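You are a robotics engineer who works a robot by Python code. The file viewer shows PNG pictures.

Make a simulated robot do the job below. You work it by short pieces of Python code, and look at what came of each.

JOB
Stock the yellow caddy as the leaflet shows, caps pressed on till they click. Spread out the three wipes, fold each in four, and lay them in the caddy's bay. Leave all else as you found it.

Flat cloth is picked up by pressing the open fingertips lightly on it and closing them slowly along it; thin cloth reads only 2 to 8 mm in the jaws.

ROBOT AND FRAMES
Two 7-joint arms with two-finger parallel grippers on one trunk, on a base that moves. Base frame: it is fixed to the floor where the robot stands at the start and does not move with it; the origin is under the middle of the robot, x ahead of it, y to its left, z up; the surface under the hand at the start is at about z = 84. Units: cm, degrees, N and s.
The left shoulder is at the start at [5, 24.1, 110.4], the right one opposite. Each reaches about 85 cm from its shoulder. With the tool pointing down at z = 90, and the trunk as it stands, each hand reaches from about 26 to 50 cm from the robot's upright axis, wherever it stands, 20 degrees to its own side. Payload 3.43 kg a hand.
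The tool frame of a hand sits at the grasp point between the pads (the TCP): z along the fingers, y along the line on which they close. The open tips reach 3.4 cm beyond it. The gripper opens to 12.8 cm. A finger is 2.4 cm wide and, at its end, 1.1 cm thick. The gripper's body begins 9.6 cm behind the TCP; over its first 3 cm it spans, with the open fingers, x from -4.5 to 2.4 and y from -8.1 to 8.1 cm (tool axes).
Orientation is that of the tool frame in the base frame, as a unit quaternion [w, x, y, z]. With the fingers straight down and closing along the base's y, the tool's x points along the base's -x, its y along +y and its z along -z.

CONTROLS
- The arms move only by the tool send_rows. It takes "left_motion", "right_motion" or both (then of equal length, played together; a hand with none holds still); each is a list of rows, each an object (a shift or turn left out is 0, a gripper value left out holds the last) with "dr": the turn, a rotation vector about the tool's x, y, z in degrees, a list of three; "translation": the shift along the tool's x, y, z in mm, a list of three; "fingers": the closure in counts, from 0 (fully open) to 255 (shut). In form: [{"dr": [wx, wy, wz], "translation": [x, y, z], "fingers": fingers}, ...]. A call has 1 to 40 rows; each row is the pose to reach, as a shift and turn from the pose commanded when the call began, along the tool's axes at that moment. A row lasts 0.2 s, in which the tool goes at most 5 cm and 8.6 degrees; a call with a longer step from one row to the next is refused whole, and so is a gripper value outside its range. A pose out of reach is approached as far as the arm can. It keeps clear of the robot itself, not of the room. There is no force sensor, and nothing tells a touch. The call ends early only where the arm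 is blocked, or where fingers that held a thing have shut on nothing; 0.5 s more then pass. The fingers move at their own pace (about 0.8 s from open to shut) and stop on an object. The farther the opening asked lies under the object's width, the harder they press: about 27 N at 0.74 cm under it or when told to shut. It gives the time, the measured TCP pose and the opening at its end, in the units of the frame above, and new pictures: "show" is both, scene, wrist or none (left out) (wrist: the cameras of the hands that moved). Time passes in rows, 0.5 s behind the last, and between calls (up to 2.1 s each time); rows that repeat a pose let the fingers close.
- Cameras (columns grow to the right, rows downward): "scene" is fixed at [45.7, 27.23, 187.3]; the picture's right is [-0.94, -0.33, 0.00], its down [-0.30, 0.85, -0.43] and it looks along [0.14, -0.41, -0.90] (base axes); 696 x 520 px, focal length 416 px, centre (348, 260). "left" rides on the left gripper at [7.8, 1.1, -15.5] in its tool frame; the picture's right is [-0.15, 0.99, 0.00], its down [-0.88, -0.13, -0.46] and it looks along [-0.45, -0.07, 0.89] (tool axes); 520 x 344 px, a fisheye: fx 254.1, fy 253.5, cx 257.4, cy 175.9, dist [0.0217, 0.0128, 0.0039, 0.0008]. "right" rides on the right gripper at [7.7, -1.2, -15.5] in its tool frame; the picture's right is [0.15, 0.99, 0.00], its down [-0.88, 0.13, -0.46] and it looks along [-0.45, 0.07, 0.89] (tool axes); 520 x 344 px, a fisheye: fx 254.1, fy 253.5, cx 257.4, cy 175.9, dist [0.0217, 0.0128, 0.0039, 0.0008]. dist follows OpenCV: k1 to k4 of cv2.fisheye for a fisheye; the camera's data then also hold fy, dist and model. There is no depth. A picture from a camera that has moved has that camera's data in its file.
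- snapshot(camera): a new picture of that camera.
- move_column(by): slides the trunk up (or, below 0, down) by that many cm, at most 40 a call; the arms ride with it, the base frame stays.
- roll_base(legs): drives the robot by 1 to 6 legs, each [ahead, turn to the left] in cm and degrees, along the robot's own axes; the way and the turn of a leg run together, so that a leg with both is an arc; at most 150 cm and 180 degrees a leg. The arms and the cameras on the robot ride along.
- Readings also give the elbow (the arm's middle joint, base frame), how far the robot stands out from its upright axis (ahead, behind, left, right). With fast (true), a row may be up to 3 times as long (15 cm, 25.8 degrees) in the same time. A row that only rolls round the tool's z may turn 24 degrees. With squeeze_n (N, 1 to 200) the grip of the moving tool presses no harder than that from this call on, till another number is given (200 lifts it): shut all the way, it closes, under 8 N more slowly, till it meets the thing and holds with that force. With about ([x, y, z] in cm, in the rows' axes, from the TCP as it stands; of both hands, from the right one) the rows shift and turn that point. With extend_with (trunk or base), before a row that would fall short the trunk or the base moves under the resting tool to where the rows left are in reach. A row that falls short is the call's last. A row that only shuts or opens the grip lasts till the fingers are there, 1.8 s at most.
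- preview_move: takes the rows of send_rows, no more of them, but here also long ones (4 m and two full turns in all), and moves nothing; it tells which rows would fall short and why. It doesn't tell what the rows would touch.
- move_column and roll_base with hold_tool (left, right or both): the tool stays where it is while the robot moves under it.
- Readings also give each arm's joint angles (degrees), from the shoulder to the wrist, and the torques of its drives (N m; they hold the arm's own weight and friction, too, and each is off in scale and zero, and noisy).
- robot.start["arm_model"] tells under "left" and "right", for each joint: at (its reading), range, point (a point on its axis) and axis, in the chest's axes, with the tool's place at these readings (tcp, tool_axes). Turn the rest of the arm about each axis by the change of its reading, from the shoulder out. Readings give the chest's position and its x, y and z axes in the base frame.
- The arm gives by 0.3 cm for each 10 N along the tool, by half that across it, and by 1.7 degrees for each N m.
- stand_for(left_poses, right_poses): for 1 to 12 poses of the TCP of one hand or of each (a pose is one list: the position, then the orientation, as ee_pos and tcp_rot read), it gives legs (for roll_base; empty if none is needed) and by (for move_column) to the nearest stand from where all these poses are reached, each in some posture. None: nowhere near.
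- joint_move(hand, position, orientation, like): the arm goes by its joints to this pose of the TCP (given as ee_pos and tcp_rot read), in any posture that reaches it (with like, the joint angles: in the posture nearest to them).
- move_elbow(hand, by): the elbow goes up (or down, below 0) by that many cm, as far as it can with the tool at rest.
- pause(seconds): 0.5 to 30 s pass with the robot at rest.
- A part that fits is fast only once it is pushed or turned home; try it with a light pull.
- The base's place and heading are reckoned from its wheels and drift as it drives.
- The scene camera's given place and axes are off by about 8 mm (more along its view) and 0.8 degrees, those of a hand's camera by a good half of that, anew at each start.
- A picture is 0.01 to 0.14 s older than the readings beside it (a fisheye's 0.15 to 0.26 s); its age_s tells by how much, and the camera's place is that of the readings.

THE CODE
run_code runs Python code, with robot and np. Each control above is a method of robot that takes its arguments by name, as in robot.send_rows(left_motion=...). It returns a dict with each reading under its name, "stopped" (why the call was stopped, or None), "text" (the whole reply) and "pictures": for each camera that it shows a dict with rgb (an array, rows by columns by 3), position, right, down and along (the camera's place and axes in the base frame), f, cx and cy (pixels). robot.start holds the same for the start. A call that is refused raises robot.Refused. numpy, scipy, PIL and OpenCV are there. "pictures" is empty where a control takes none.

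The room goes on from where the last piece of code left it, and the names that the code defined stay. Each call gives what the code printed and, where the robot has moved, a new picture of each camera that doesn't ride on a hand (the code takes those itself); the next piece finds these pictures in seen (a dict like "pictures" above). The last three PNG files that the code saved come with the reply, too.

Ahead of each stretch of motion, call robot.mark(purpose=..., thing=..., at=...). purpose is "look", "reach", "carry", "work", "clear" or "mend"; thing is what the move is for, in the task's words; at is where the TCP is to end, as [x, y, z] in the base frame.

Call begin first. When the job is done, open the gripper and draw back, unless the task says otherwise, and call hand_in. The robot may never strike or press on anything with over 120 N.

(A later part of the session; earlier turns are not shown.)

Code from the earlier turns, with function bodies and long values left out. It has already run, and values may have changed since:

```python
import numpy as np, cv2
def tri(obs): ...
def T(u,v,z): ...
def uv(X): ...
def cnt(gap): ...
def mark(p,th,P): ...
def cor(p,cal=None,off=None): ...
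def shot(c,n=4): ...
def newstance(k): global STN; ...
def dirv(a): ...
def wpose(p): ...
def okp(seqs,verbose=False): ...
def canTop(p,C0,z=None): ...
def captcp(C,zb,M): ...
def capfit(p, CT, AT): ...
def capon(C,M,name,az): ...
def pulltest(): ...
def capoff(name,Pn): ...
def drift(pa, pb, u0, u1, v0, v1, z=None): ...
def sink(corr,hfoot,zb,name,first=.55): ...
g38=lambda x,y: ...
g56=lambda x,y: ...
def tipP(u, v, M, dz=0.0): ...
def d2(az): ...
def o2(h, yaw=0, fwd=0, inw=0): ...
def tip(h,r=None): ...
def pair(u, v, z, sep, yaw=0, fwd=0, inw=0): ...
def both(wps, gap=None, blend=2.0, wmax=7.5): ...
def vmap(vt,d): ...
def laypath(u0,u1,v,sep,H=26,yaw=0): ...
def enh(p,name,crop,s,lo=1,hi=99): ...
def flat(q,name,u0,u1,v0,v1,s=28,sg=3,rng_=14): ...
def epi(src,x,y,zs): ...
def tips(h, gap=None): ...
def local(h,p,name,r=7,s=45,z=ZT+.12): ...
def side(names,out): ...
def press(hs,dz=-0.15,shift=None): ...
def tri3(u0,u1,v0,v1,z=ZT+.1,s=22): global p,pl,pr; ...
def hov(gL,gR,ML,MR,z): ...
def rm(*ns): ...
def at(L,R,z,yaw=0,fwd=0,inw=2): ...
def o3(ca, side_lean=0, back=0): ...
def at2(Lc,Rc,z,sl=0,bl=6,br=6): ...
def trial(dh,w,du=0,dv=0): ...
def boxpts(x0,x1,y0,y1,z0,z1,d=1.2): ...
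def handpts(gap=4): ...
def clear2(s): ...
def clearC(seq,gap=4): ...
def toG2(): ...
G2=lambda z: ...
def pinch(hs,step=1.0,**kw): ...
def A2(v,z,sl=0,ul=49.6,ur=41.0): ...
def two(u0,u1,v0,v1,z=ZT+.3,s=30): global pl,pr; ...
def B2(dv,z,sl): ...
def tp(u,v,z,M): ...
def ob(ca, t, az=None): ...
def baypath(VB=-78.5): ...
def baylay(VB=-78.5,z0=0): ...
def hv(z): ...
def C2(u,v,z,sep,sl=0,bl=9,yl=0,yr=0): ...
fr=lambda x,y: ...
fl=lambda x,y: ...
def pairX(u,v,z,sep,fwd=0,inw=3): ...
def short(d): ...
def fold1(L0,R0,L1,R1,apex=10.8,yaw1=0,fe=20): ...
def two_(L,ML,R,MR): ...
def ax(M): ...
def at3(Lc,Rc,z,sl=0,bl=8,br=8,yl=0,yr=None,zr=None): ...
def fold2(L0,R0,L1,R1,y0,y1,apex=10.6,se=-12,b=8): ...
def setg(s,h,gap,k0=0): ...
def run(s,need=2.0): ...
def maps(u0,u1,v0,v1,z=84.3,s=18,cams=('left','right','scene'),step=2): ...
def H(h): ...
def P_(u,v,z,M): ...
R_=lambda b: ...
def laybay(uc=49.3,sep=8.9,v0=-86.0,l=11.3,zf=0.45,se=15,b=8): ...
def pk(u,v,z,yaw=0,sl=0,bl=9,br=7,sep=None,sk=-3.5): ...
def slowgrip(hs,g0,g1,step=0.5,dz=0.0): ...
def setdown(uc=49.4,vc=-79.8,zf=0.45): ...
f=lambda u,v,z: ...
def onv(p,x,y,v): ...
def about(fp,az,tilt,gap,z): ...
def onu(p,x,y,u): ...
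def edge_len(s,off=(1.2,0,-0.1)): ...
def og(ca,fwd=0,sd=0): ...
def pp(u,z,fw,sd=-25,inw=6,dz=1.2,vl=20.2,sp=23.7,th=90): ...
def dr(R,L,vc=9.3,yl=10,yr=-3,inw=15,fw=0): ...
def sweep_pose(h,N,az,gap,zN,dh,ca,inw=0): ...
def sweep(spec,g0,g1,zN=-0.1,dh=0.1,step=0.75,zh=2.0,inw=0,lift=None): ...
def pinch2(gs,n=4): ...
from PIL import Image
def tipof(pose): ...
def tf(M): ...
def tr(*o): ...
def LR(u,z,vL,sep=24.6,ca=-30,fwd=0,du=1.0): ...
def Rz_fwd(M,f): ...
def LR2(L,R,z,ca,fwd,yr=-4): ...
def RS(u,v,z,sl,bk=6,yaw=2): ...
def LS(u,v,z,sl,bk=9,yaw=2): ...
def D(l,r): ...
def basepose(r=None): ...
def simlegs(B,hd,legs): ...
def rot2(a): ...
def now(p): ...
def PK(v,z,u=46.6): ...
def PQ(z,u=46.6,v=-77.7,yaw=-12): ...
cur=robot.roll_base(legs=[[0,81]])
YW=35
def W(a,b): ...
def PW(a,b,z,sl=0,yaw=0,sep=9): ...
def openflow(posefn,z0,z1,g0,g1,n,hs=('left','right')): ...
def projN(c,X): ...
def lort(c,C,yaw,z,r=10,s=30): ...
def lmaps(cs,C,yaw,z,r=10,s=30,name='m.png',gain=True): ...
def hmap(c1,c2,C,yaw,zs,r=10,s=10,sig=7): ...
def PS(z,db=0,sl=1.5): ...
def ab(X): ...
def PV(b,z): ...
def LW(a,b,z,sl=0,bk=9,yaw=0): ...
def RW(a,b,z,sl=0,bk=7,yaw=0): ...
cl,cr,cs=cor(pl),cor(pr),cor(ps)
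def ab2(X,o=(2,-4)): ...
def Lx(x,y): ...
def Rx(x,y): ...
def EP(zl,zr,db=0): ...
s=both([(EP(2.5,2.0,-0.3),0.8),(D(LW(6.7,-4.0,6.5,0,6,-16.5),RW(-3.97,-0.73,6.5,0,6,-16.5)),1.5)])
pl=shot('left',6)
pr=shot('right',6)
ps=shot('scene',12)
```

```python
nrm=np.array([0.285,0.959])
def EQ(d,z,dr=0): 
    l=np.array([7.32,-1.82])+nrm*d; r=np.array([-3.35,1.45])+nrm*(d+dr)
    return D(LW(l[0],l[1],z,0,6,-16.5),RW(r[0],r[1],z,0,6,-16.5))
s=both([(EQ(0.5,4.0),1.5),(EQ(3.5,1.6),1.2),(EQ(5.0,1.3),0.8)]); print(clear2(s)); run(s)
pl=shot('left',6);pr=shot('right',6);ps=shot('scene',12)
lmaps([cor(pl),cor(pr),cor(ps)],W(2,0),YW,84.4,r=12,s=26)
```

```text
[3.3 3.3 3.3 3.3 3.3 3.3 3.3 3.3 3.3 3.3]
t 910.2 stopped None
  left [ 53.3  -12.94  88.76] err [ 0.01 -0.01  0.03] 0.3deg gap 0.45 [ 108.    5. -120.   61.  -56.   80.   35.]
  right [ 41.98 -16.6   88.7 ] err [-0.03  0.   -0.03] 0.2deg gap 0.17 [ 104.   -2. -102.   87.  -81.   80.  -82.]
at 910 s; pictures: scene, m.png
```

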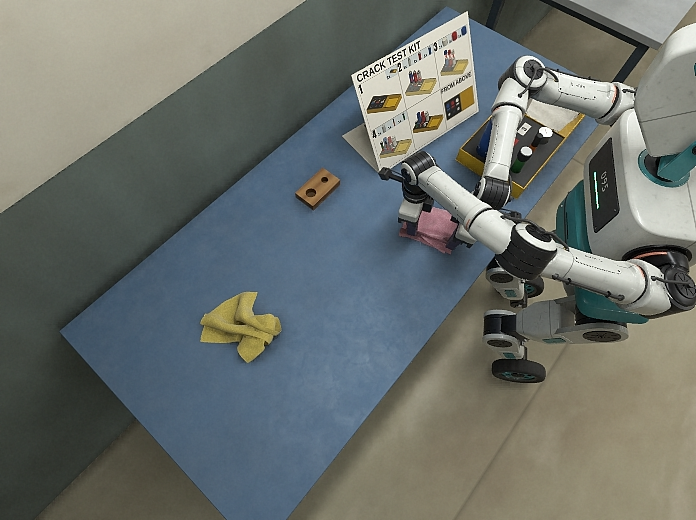

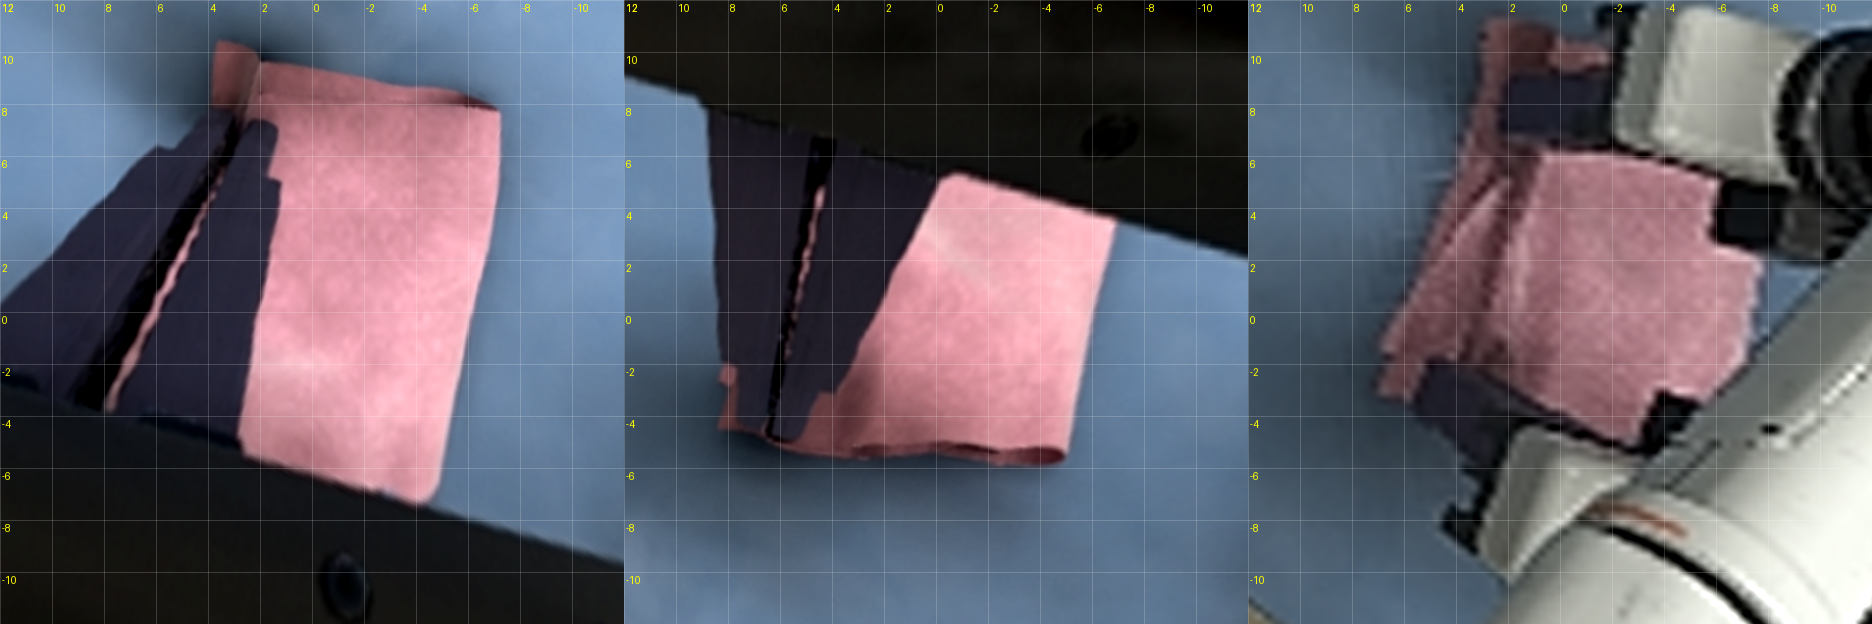

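```python
s=both([(EQ(5.0,1.2),0.7)]); setg(s,'left',1.2);setg(s,'right',1.0); run(s)
s=both([(EQ(5.1,0.4),0.6)]); run(s)
s={h:[] for h in ('left','right')}
for k in range(1,5):
    d=EQ(5.1+0.45*k,0.4-0.02*k)
    for h in s: s[h].append((d[h][0],d[h][1],cnt(1.1+0.9*k)))
run(s)
def SP(z,db=0,sl=0): return PW(3.0,-4.1+db,z,sl=sl,yaw=-9.2,sep=9.0)
s=both([(EQ(7.0,4.0),1.6),(SP(5.0),2.8)]); setg(s,'left',4.6);setg(s,'right',4.6)
mark('reach','pink wipe',T(*W(7.4,-4.8),87.6))
run(s)
pl=shot('left',8);pr=shot('right',8);ps=shot('scene',12)
lmaps([cor(pl),cor(pr),cor(ps)],W(2,0),YW,84.4,r=12,s=26)
enh(pl,'l.png',(90,50,340,250),4);enh(pr,'r.png',(180,60,430,260),4)
```

```text
t 911.1 stopped None
  left [ 53.3  -12.91  88.66] err [0.01 0.02 0.03] 0.3deg gap 1.15 [ 108.    5. -120.   61.  -56.   80.   35.]
  right [ 41.98 -16.6   88.61] err [-0.03  0.   -0.02] 0.2deg gap 0.95 [ 104.   -2. -102.   87.  -81.   80.  -82.]
t 912.2 stopped None
  left [ 53.24 -12.86  87.98] err [-0.03 -0.02  0.15] 0.3deg gap 1.2 [ 107.    5. -121.   62.  -57.   79.   36.]
  right [ 41.95 -16.47  87.79] err [-0.02  0.04 -0.04] 0.2deg gap 0.95 [ 103.   -2. -102.   86.  -82.   79.  -82.]
t 913.4 stopped None
  left [ 52.66 -11.09  87.76] err [-0.04  0.04  0.01] 0.1deg gap 4.73 [ 107.    7. -121.   63.  -57.   79.   34.]
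  right [ 41.36 -14.8   87.75] err [-0.04  0.   -0.  ] 0.2deg gap 4.7 [ 102.   -6. -102.   82.  -82.   80.  -82.]
t 915.6 stopped None
  left [ 56.79 -19.97  92.33] err [-0.05 -0.02 -0.08] 0.2deg gap 4.73 [ 106.  -10. -116.   41.  -52.   91.   40.]
  right [ 47.85 -24.28  92.38] err [-0.03 -0.01 -0.04] 0.2deg gap 4.7 [ 108.   16. -100.  101.  -81.   82.  -93.]
at 916 s; pictures: scene, m.png, l.png, r.png
```

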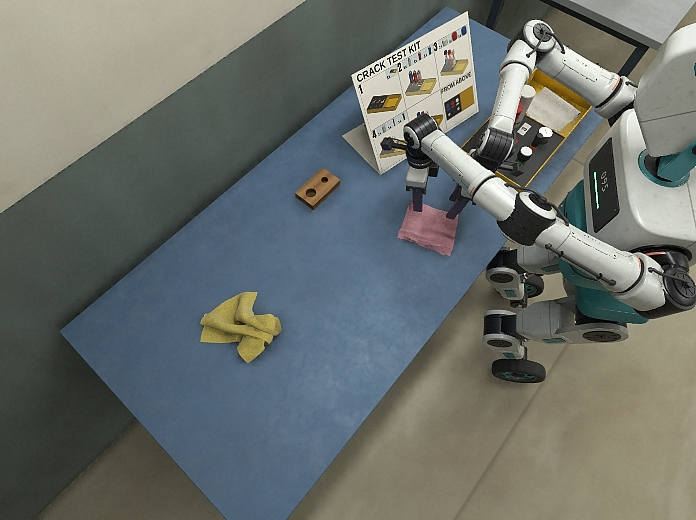

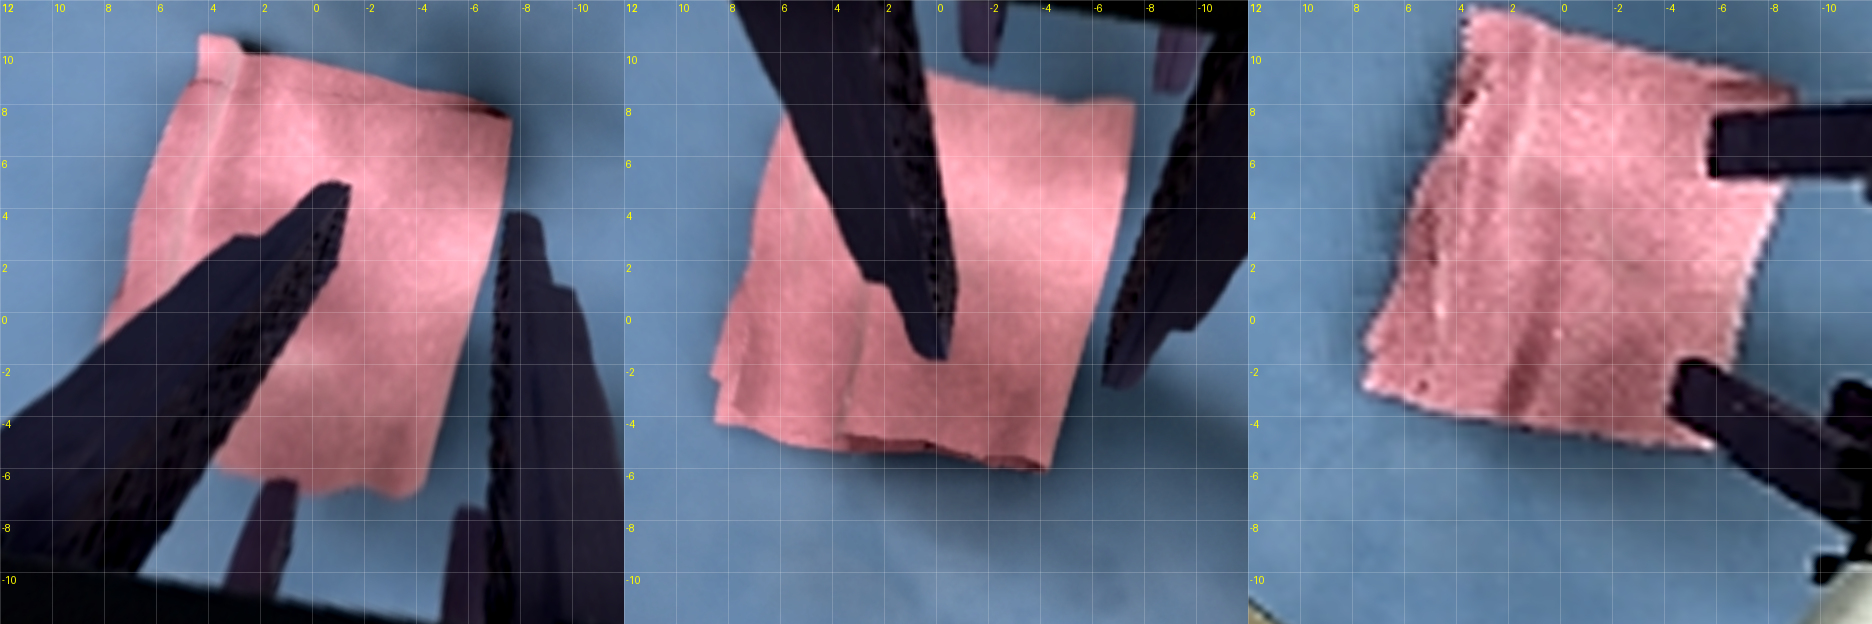

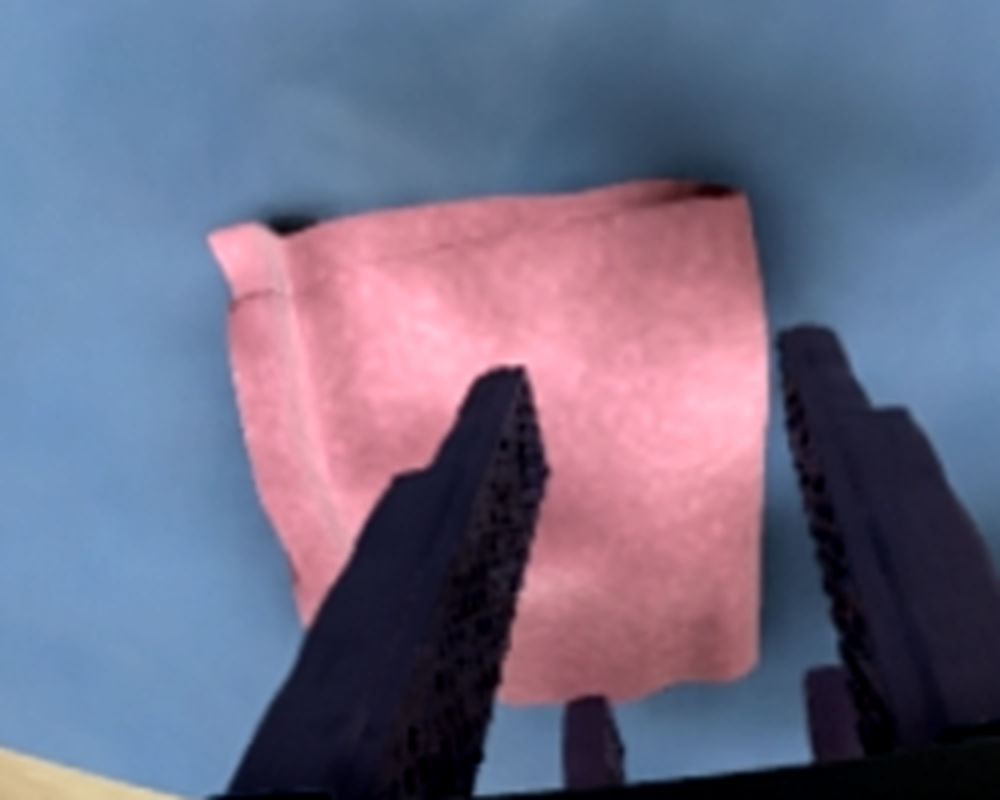

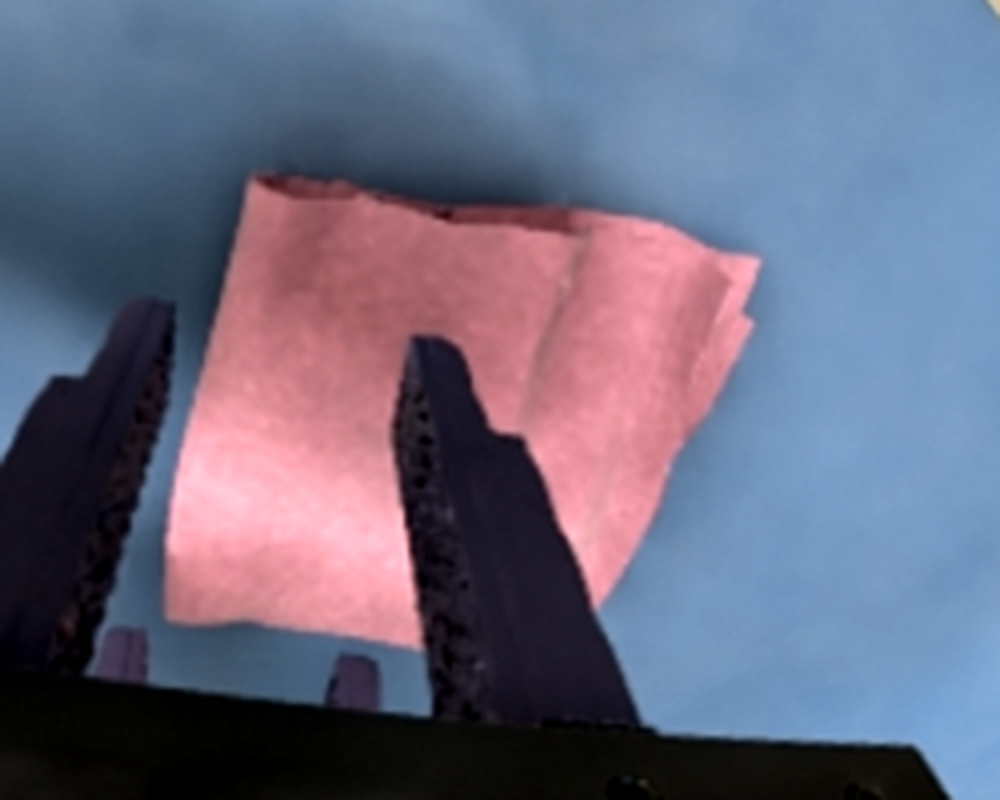

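```python
def SP(z,db=0,sl=1.5): return PW(3.26+0.242*db,-4.35+0.97*db,z,sl=sl,yaw=-14,sep=9.2)
s=both([(SP(2.2),1.5)]); setg(s,'left',4.4);setg(s,'right',4.4); print(clear2(s)); run(s)
pl=shot('left',6);pr=shot('right',6)
local('left',pl,'l.png',r=6,s=50,z=84.7);local('right',pr,'r.png',r=6,s=50,z=84.7)
enh(pr,'r2.png',(200,70,340,170),7)
```

```text
[3.  3.1 3.2 3.2]
t 916.7 stopped None
  left [ 57.37 -20.44  89.57] err [-0.08  0.01 -0.04] 0.1deg gap 4.42 [ 103.  -13. -118.   38.  -54.   90.   36.]
  right [ 47.94 -24.09  89.59] err [-0.04 -0.01 -0.03] 0.2deg gap 4.4 [ 106.   16. -102.  102.  -85.   78.  -86.]
at 917 s; pictures: scene, l.png, r.png, r2.png
```

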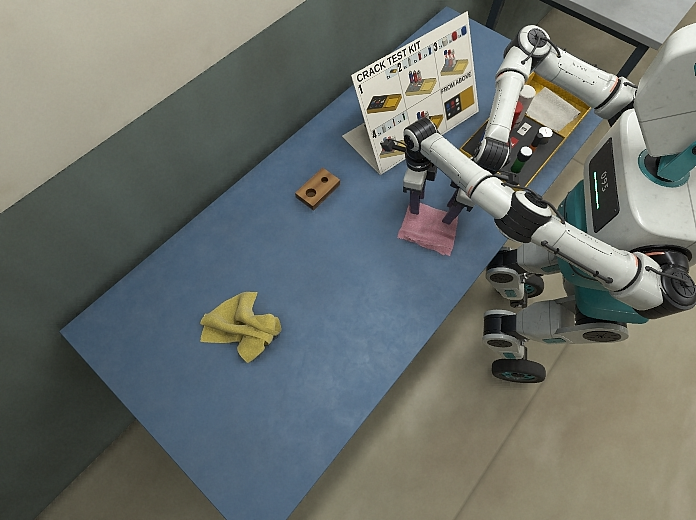

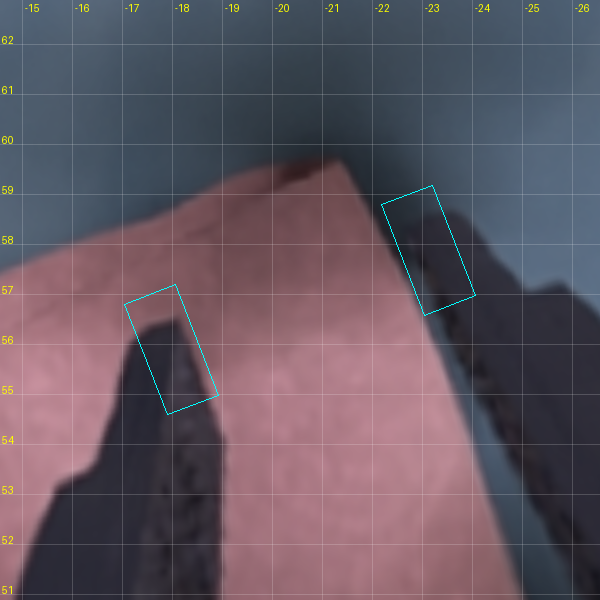

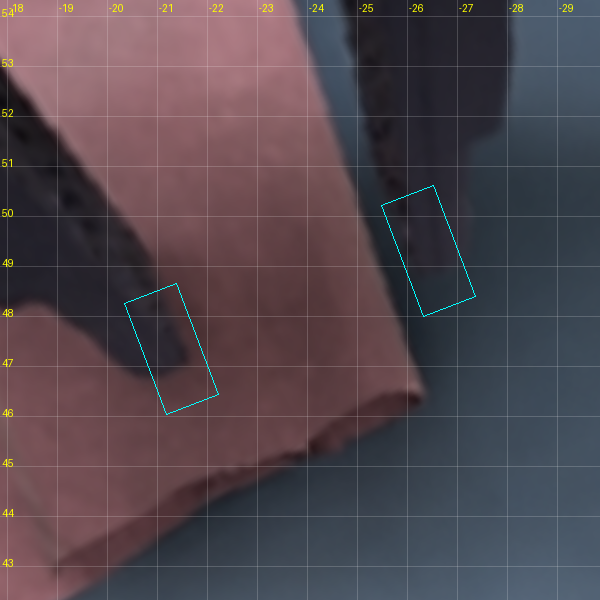

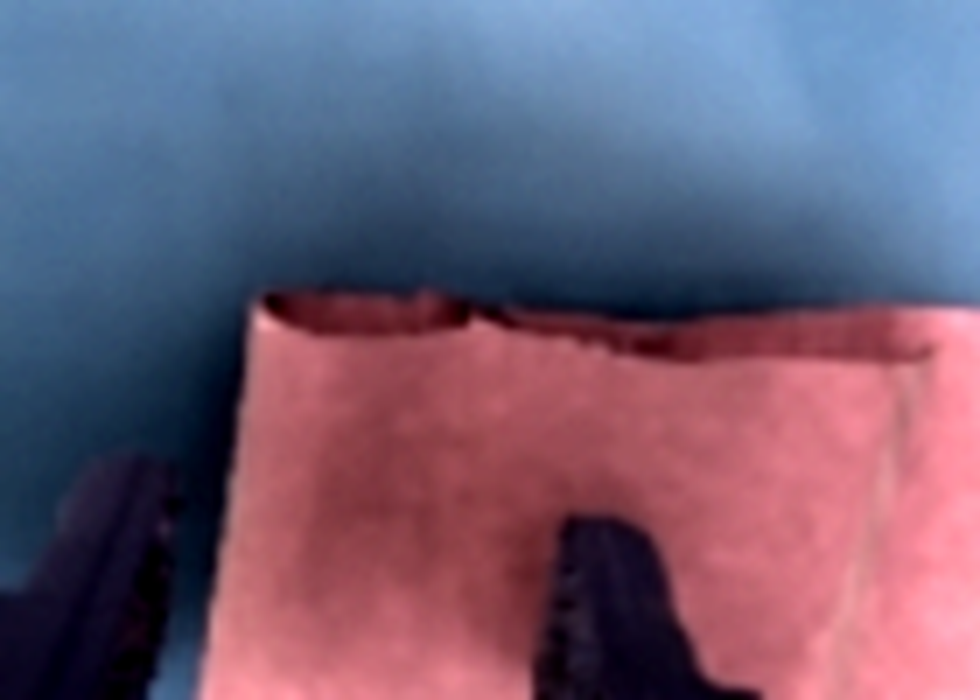

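```python
def SP2(z,db=0,sl=1.5,dl=-0.15,dr=0.35):
    return D(SP(z,db+dl,sl)['left'],SP(z,db+dr,sl)['right'])
s=both([(SP2(0.08),0.9)]); setg(s,'right',4.9); run(s)
s=openflow(lambda z:SP2(z),0.08,0.04,{'left':4.4,'right':4.9},0.0,4)
for h in s: s[h]+= [(s[h][-1][0],s[h][-1][1],255)]
run(s)
mark('carry','pink wipe',T(*W(4.5,0),104))
s=both([(SP2(1.5,0.3),0.6),(SP2(6,2.5,0),1.3),(PW(0,2,18,yaw=0,sep=9.2),2.2)]); run(s)
pl=shot('left',4);pr=shot('right',4);ps=shot('scene',12)
enh(pl,'l.png',(150,40,350,200),4);enh(pr,'r.png',(170,40,370,200),4);enh(ps,'s.png',(400,165,500,260),9)
```

```text
t 918.0 stopped None
  left [ 57.44 -20.59  87.65] err [-0.07 -0.01  0.16] 0.3deg gap 4.42 [ 101.  -13. -118.   38.  -55.   88.   36.]
  right [ 47.83 -23.69  87.79] err [-0.03  0.06  0.29] 0.3deg gap 4.87 [ 104.   15. -104.  101.  -87.   77.  -86.]
t 930.4 stopped None
  left [ 57.41 -20.67  87.7 ] err [-0.1  -0.09  0.25] 0.4deg gap 0.64 [ 100.  -14. -119.   37.  -55.   88.   36.]
  right [ 47.9  -23.7   87.87] err [0.04 0.05 0.41] 0.2deg gap 0.81 [ 104.   16. -104.  101.  -87.   77.  -86.]
t 933.9 stopped None
  left [ 50.54 -15.91 105.45] err [-0.02  0.01  0.04] 0.0deg gap 0.28 [ 123.    5. -114.   58.  -45.   97.   52.]
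  right [ 42.25 -21.73 105.42] err [ 0.  0. -0.] 0.1deg gap 0.22 [ 118.    8.  -88.   92.  -69.   94. -100.]
at 934 s; pictures: scene, l.png, r.png, s.png
```

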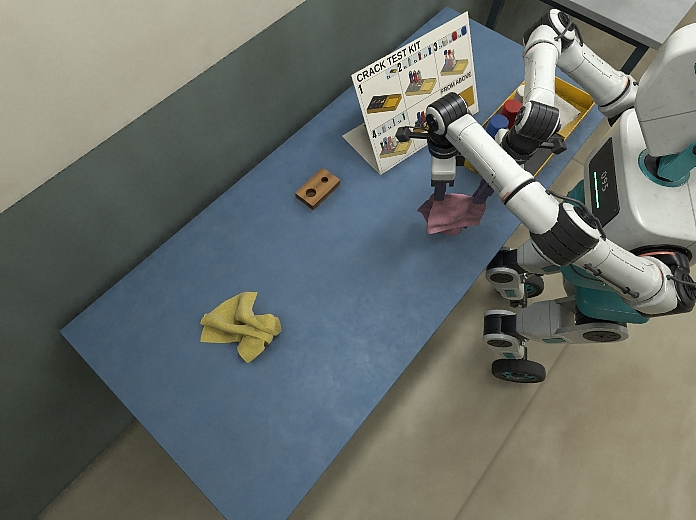

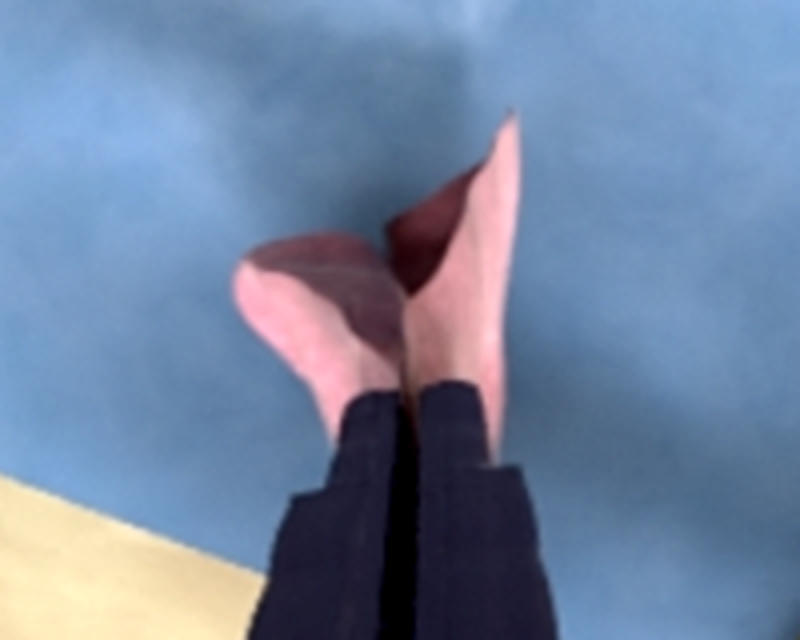

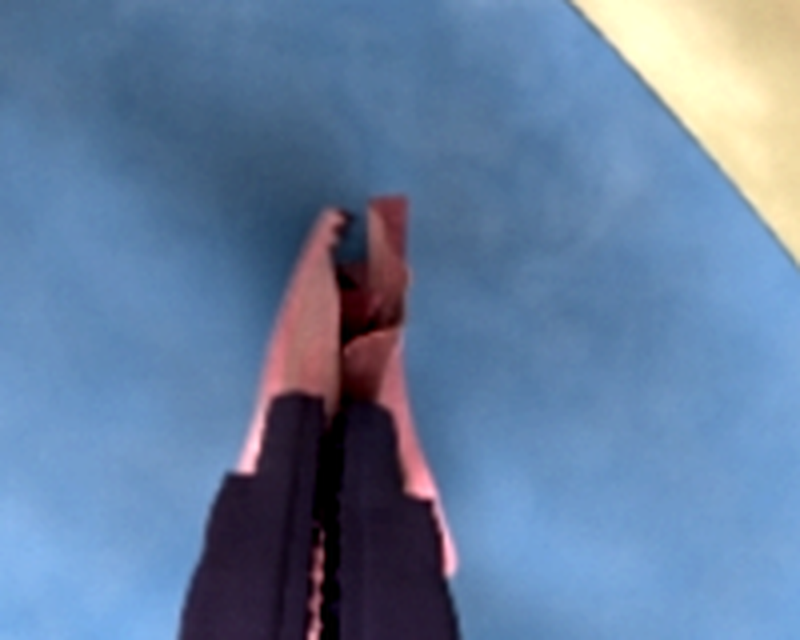

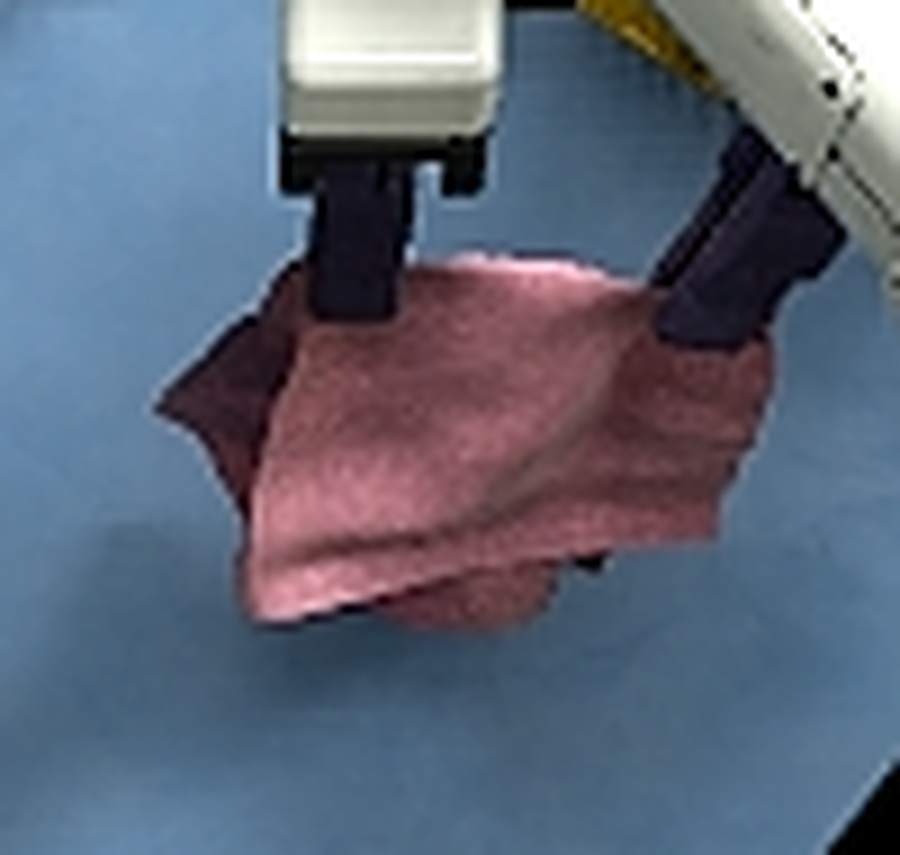

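```python
print(cur['t'],cur['left_finger_gap'],cur['right_finger_gap'],tip('left'),tip('right'))
B,hd=basepose()
c=B+40*np.array([np.cos(np.radians(hd)),np.sin(np.radians(hd))])
for zc,yr in ((34,45),(34,35),(33,45)):
    s=both([(PW(-1.5,1.5,25,yaw=12,sep=9.2),2.5),(pk(c[0],c[1],zc,hd+yr,0,9,7,sep=9.2,sk=0),2.5)],wmax=5)
    ok=okp(s); print(zc,yr,ok,min(clear2(s)))
    if ok: break
```

```text
933.9 0.28 0.22 [ 50.1  -16.22 102.09] [ 42.59 -21.5  102.05]
34 45 True 2.9
at 934 s; pictures: scene
```

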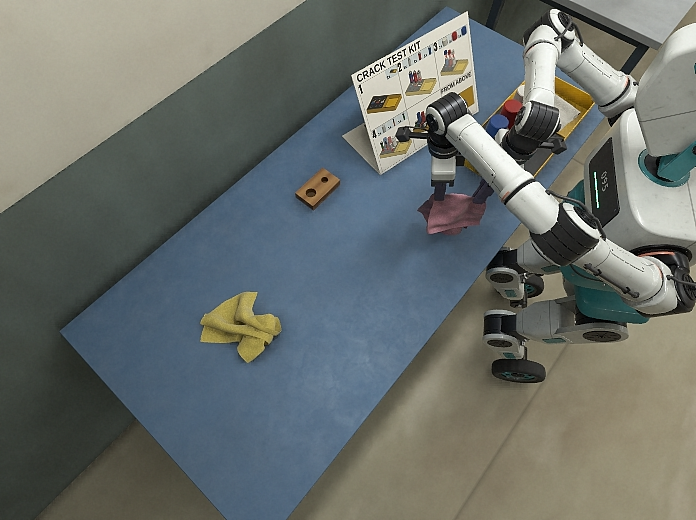

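```python
mark('carry','pink wipe',T(46.6,-85.5,90))
run(s)
pl=shot('left',4);pr=shot('right',4);ps=shot('scene',12)
print(cur['stands out'],uv(np.array(cur['right_elbow'])))
enh(pl,'l.png',(150,40,350,200),4);enh(pr,'r.png',(170,40,370,200),4);enh(ps,'s.png',(430,130,560,260),7)
```

```text
t 937.1 stopped None
  left [ 45.11 -19.06 121.44] err [ 0.01 -0.01  0.03] 0.3deg gap 0.28 [ 140.    6. -113.   54.  -31.  108.   93.]
  right [ 42.46 -28.8  121.45] err [-0.03  0.05  0.03] 0.2deg gap 0.22 [ 131.   16.  -78.   82.  -55.  110. -147.]
[54.0, 28.0, 33.0, 38.0] [ 48.82 -56.99 130.7 ]
at 938 s; pictures: scene, l.png, r.png, s.png
```

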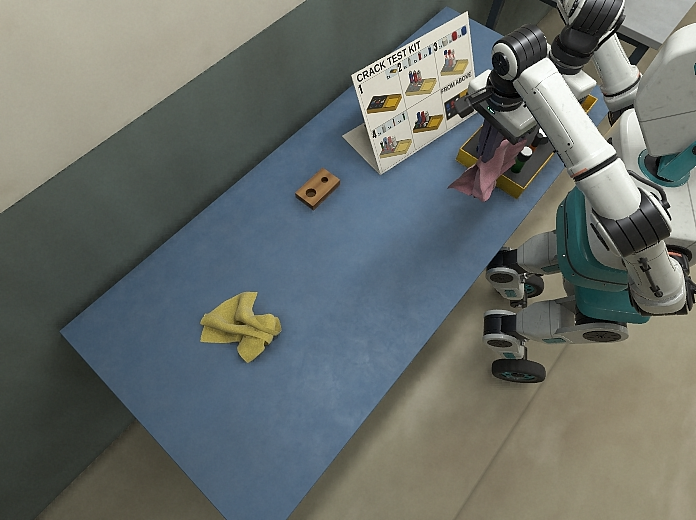

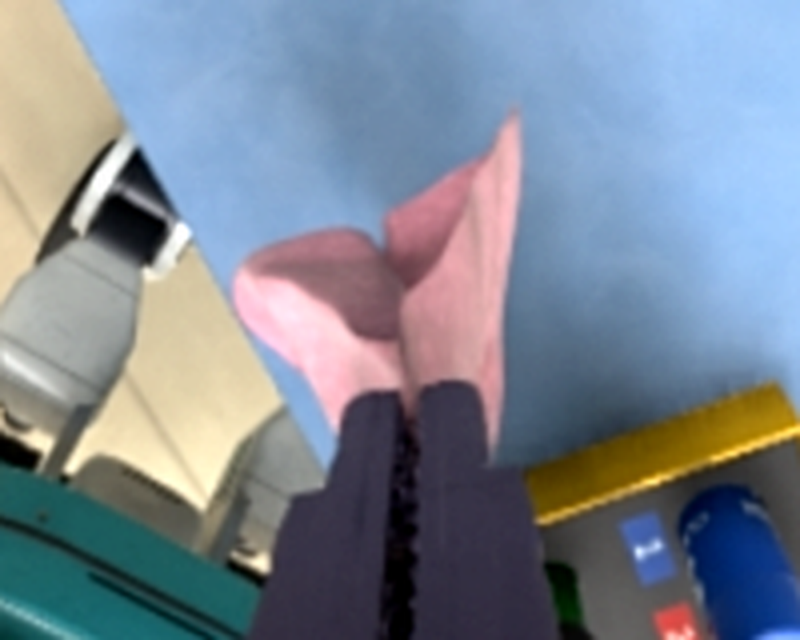

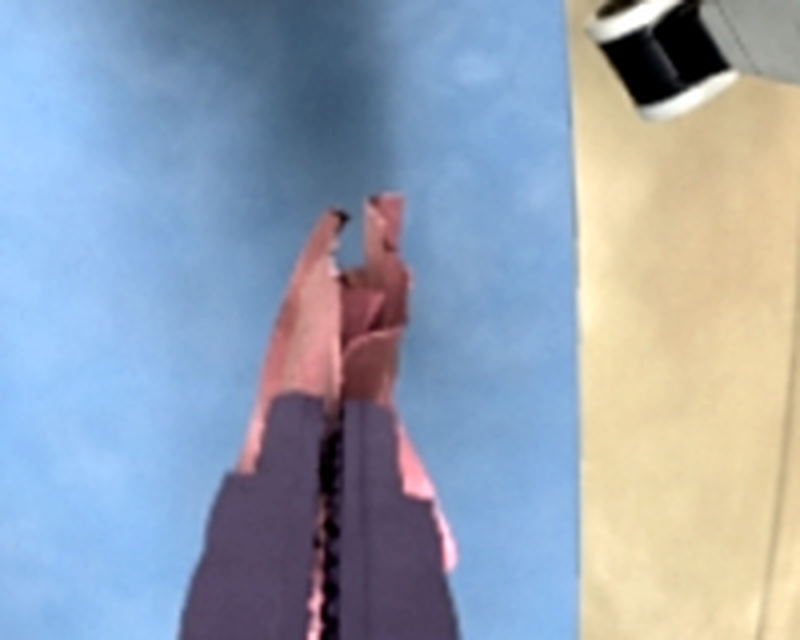

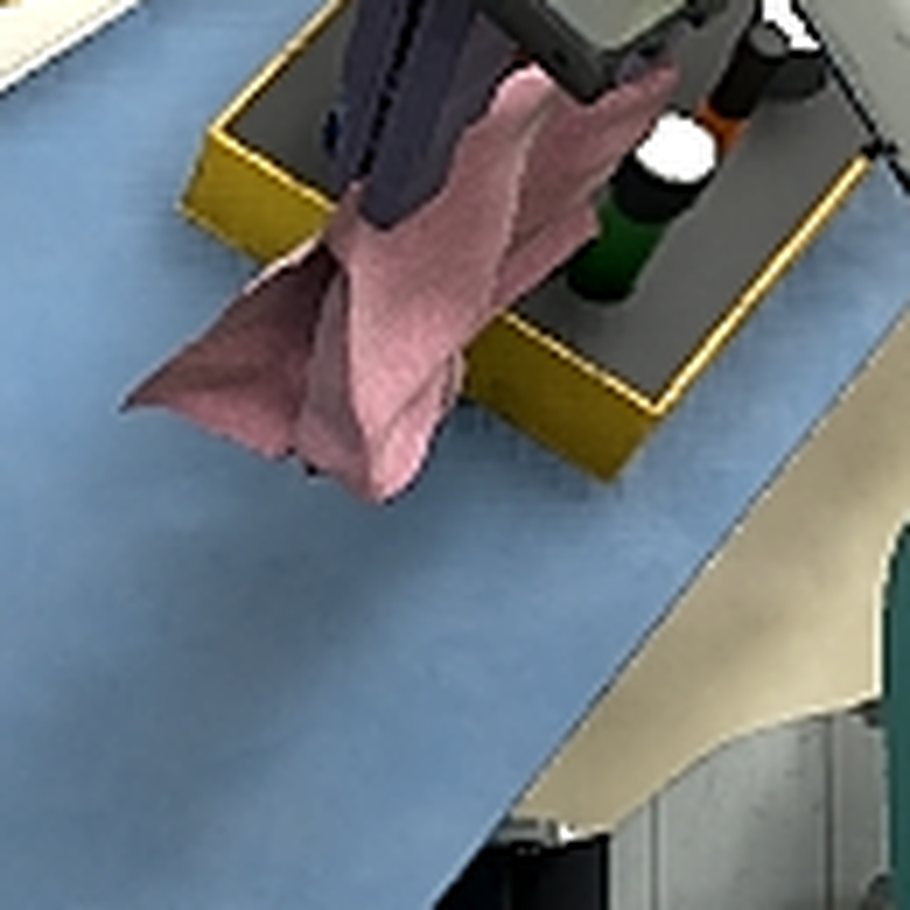

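```python
cur=robot.roll_base(legs=[[0,-81]]); newstance(13)
print(cur['stopped'],basepose(),cur['left_finger_gap'],cur['right_finger_gap'],tip('left'),tip('right'))
maps(32,64,-93,-58,z=89.3,cams=('left','right'),s=22)
a=Image.fromarray(pl['rgb']).resize((936,619));b=Image.fromarray(pr['rgb']).resize((936,619))
c=Image.new('RGB',(1872,619));c.paste(a,(0,0));c.paste(b,(936,0));c.save('w.png')
```

```text
None (array([  9.65, -44.54]), np.float64(-51.9670596656176)) 0.25 0.22 [ 38.73 -75.83 118.02] [ 29.7  -74.75 118.02]
at 942 s; pictures: scene, abc.png, w.png
```

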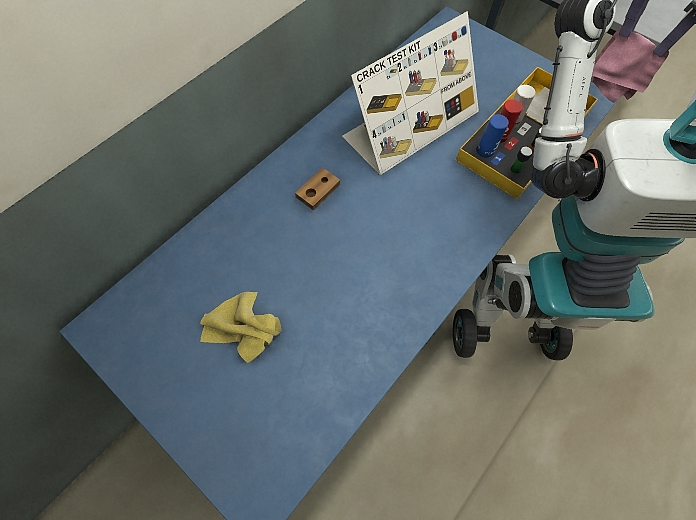

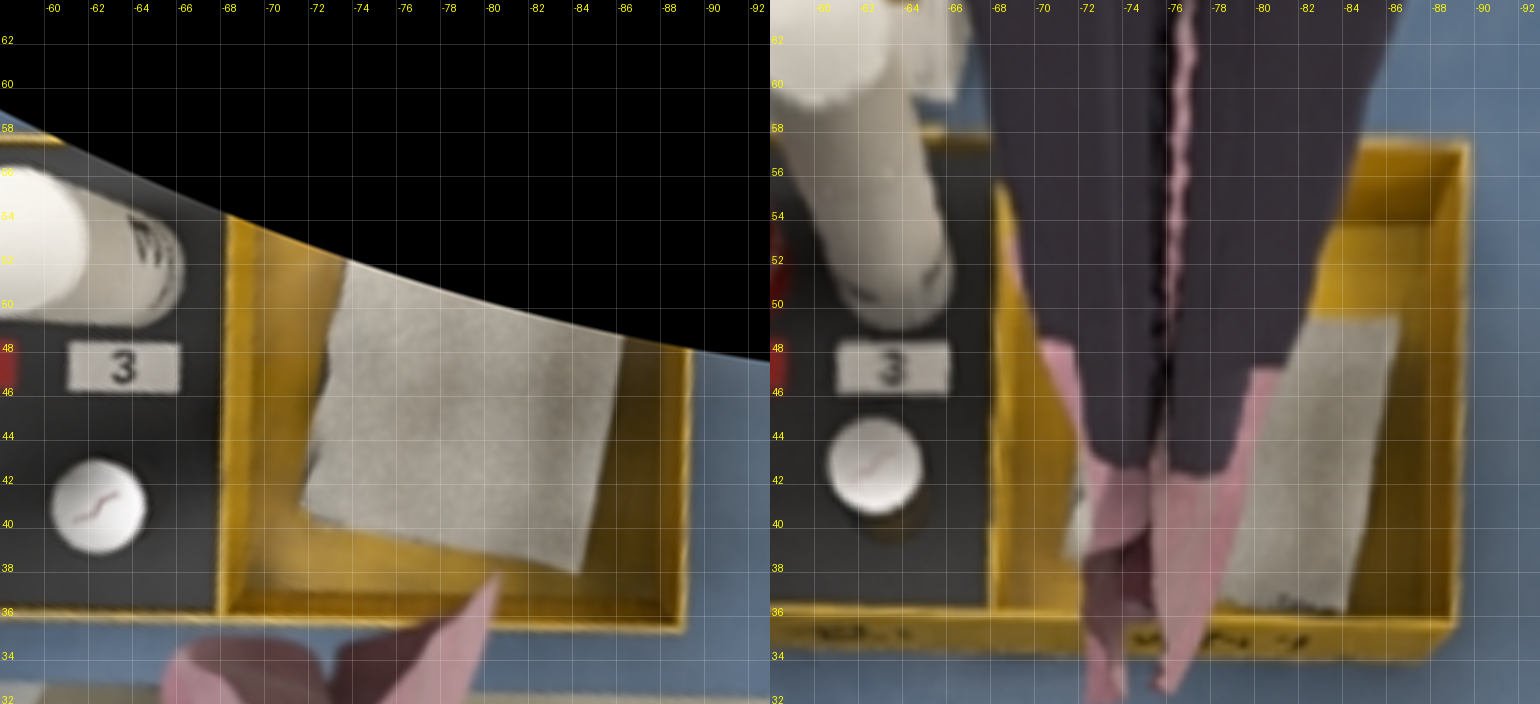

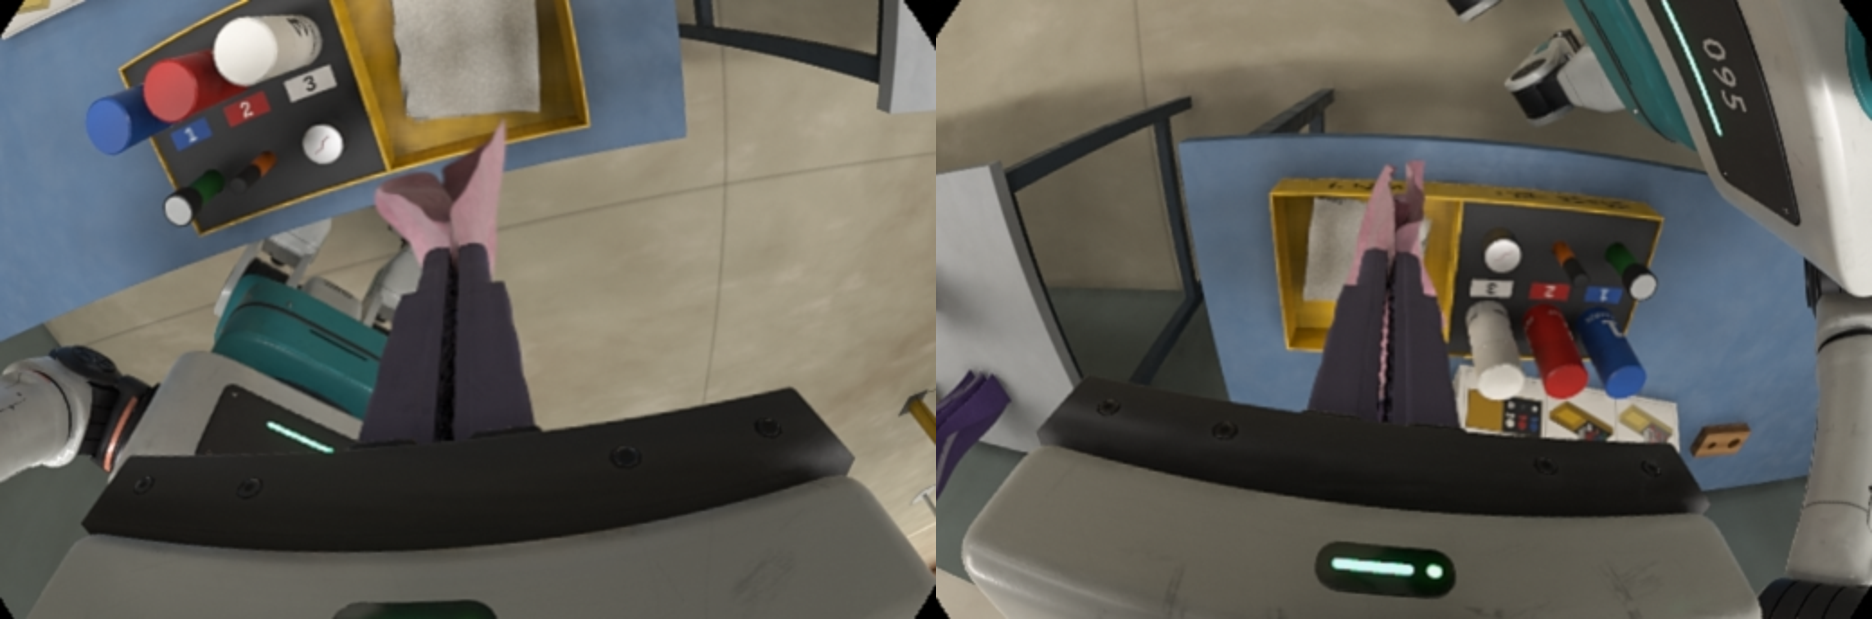

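```python
def PB(v,z,sl,u=45.8,yaw=-2): return pk(u,v,z,yaw,sl,7,9,sep=9.2,sk=0)
wpB=[(PB(-73,22,20,u=44.5),2.5),(PB(-71.5,17.5,26),2.0),(PB(-72,14.5,27),1.4),(PB(-75,11,21),1.4),(PB(-79,7.5,13),1.4),(PB(-83,4.5,6),1.2),(PB(-85.3,2.9,2),0.9)]
s=both(wpB,wmax=5); print(okp(s),clear2(s))
print([tipof(wpB[2][0][h]) for h in ('left','right')],tf(wpB[2][0]['left'][1])[2])
```

```text
True [3.2 3.2 3.2 3.2 3.2 3.2 3.2 3.2 3.2 3.2 3.2 3.2 3.2 3.2 3.2 3.2 3.2 3.2 3.2 3.2 3.2 3.2 3.2 3.2 3.2 3.2 3.2]
[array([ 50.4 , -72.16,  98.55]), array([ 41.2 , -71.84,  98.55])] [-0.12  0.45 -0.88]
at 942 s; pictures: scene
```

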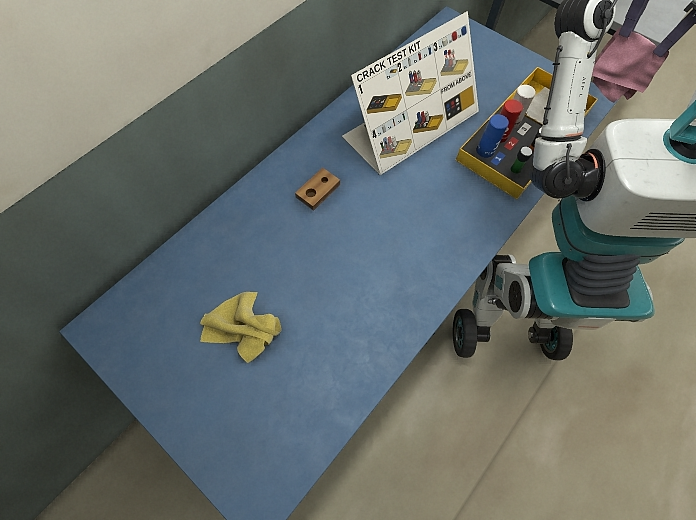

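```python
run(both(wpB[:2],wmax=5))
pl=shot('left',4);pr=shot('right',4)
a=Image.fromarray(pl['rgb']).resize((936,619));b=Image.fromarray(pr['rgb']).resize((936,619))
c=Image.new('RGB',(1872,619));c.paste(a,(0,0));c.paste(b,(936,0));c.save('w.png')
```

```text
t 944.5 stopped None
  left [ 50.75 -73.21 104.55] err [-0.06 -0.05 -0.03] 0.4deg gap 0.25 [ 121.    7. -125.   51.  -42.  114.   87.]
  right [ 40.63 -72.79 104.57] err [-0.04  0.   -0.01] 0.4deg gap 0.22 [ 104.   12.  -81.   78.  -58.   87. -157.]
at 945 s; pictures: scene, w.png
```

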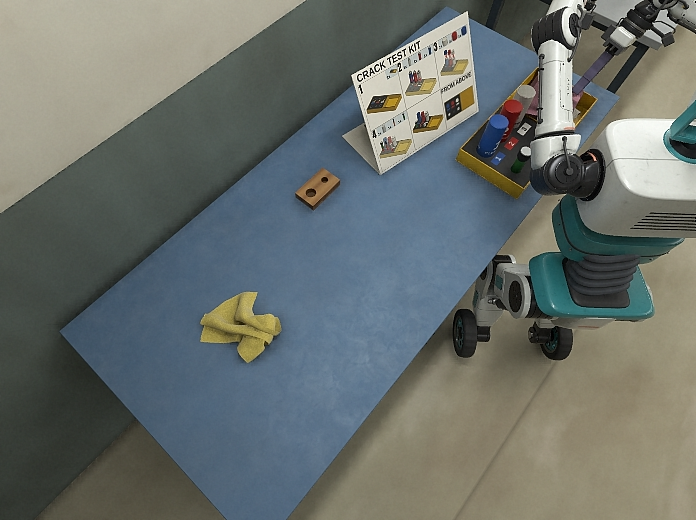

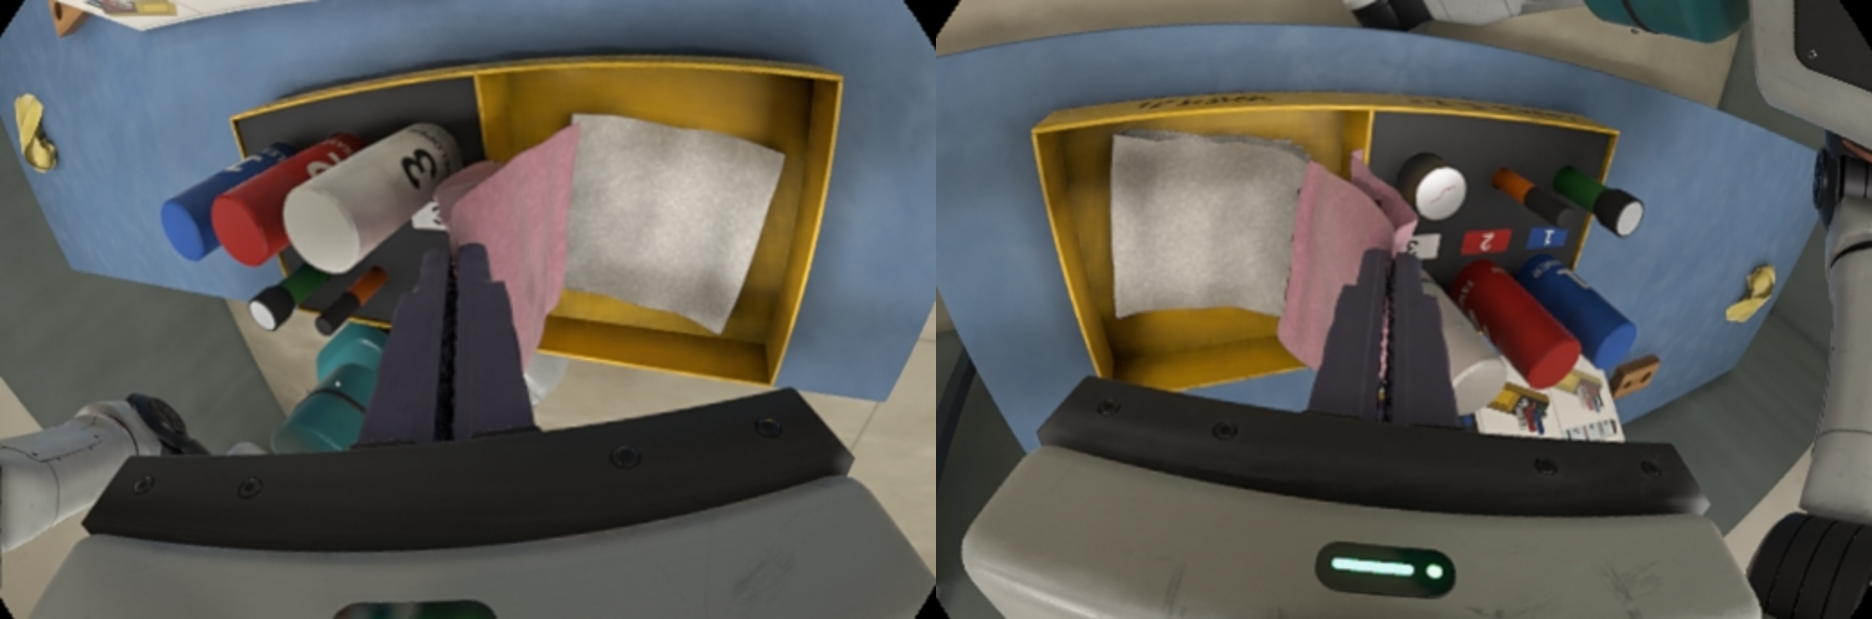

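```python
wpB=[(PB(-71.8,15.2,27),1.4),(PB(-75.3,12,21),1.4),(PB(-79.5,8,13),1.4),(PB(-83,4.8,6),1.2),(PB(-85.3,2.9,2),0.9)]
run(both(wpB,wmax=5))
maps(32,60,-92,-64,z=85.8,cams=('left','right'),s=26)
a=Image.fromarray(pl['rgb']).resize((936,619));b=Image.fromarray(pr['rgb']).resize((936,619))
c=Image.new('RGB',(1872,619));c.paste(a,(0,0));c.paste(b,(936,0));c.save('w.png')
```

```text
t 948.8 stopped None
  left [ 50.73 -85.58  90.34] err [-0.08  0.01  0.02] 0.2deg gap 0.28 [ 107.    3. -125.   47.  -47.   82.   84.]
  right [ 40.65 -85.24  90.27] err [-0.02 -0.   -0.04] 0.1deg gap 0.22 [  98.   15.  -96.   81.  -82.   78. -165.]
at 949 s; pictures: scene, abc.png, w.png
```

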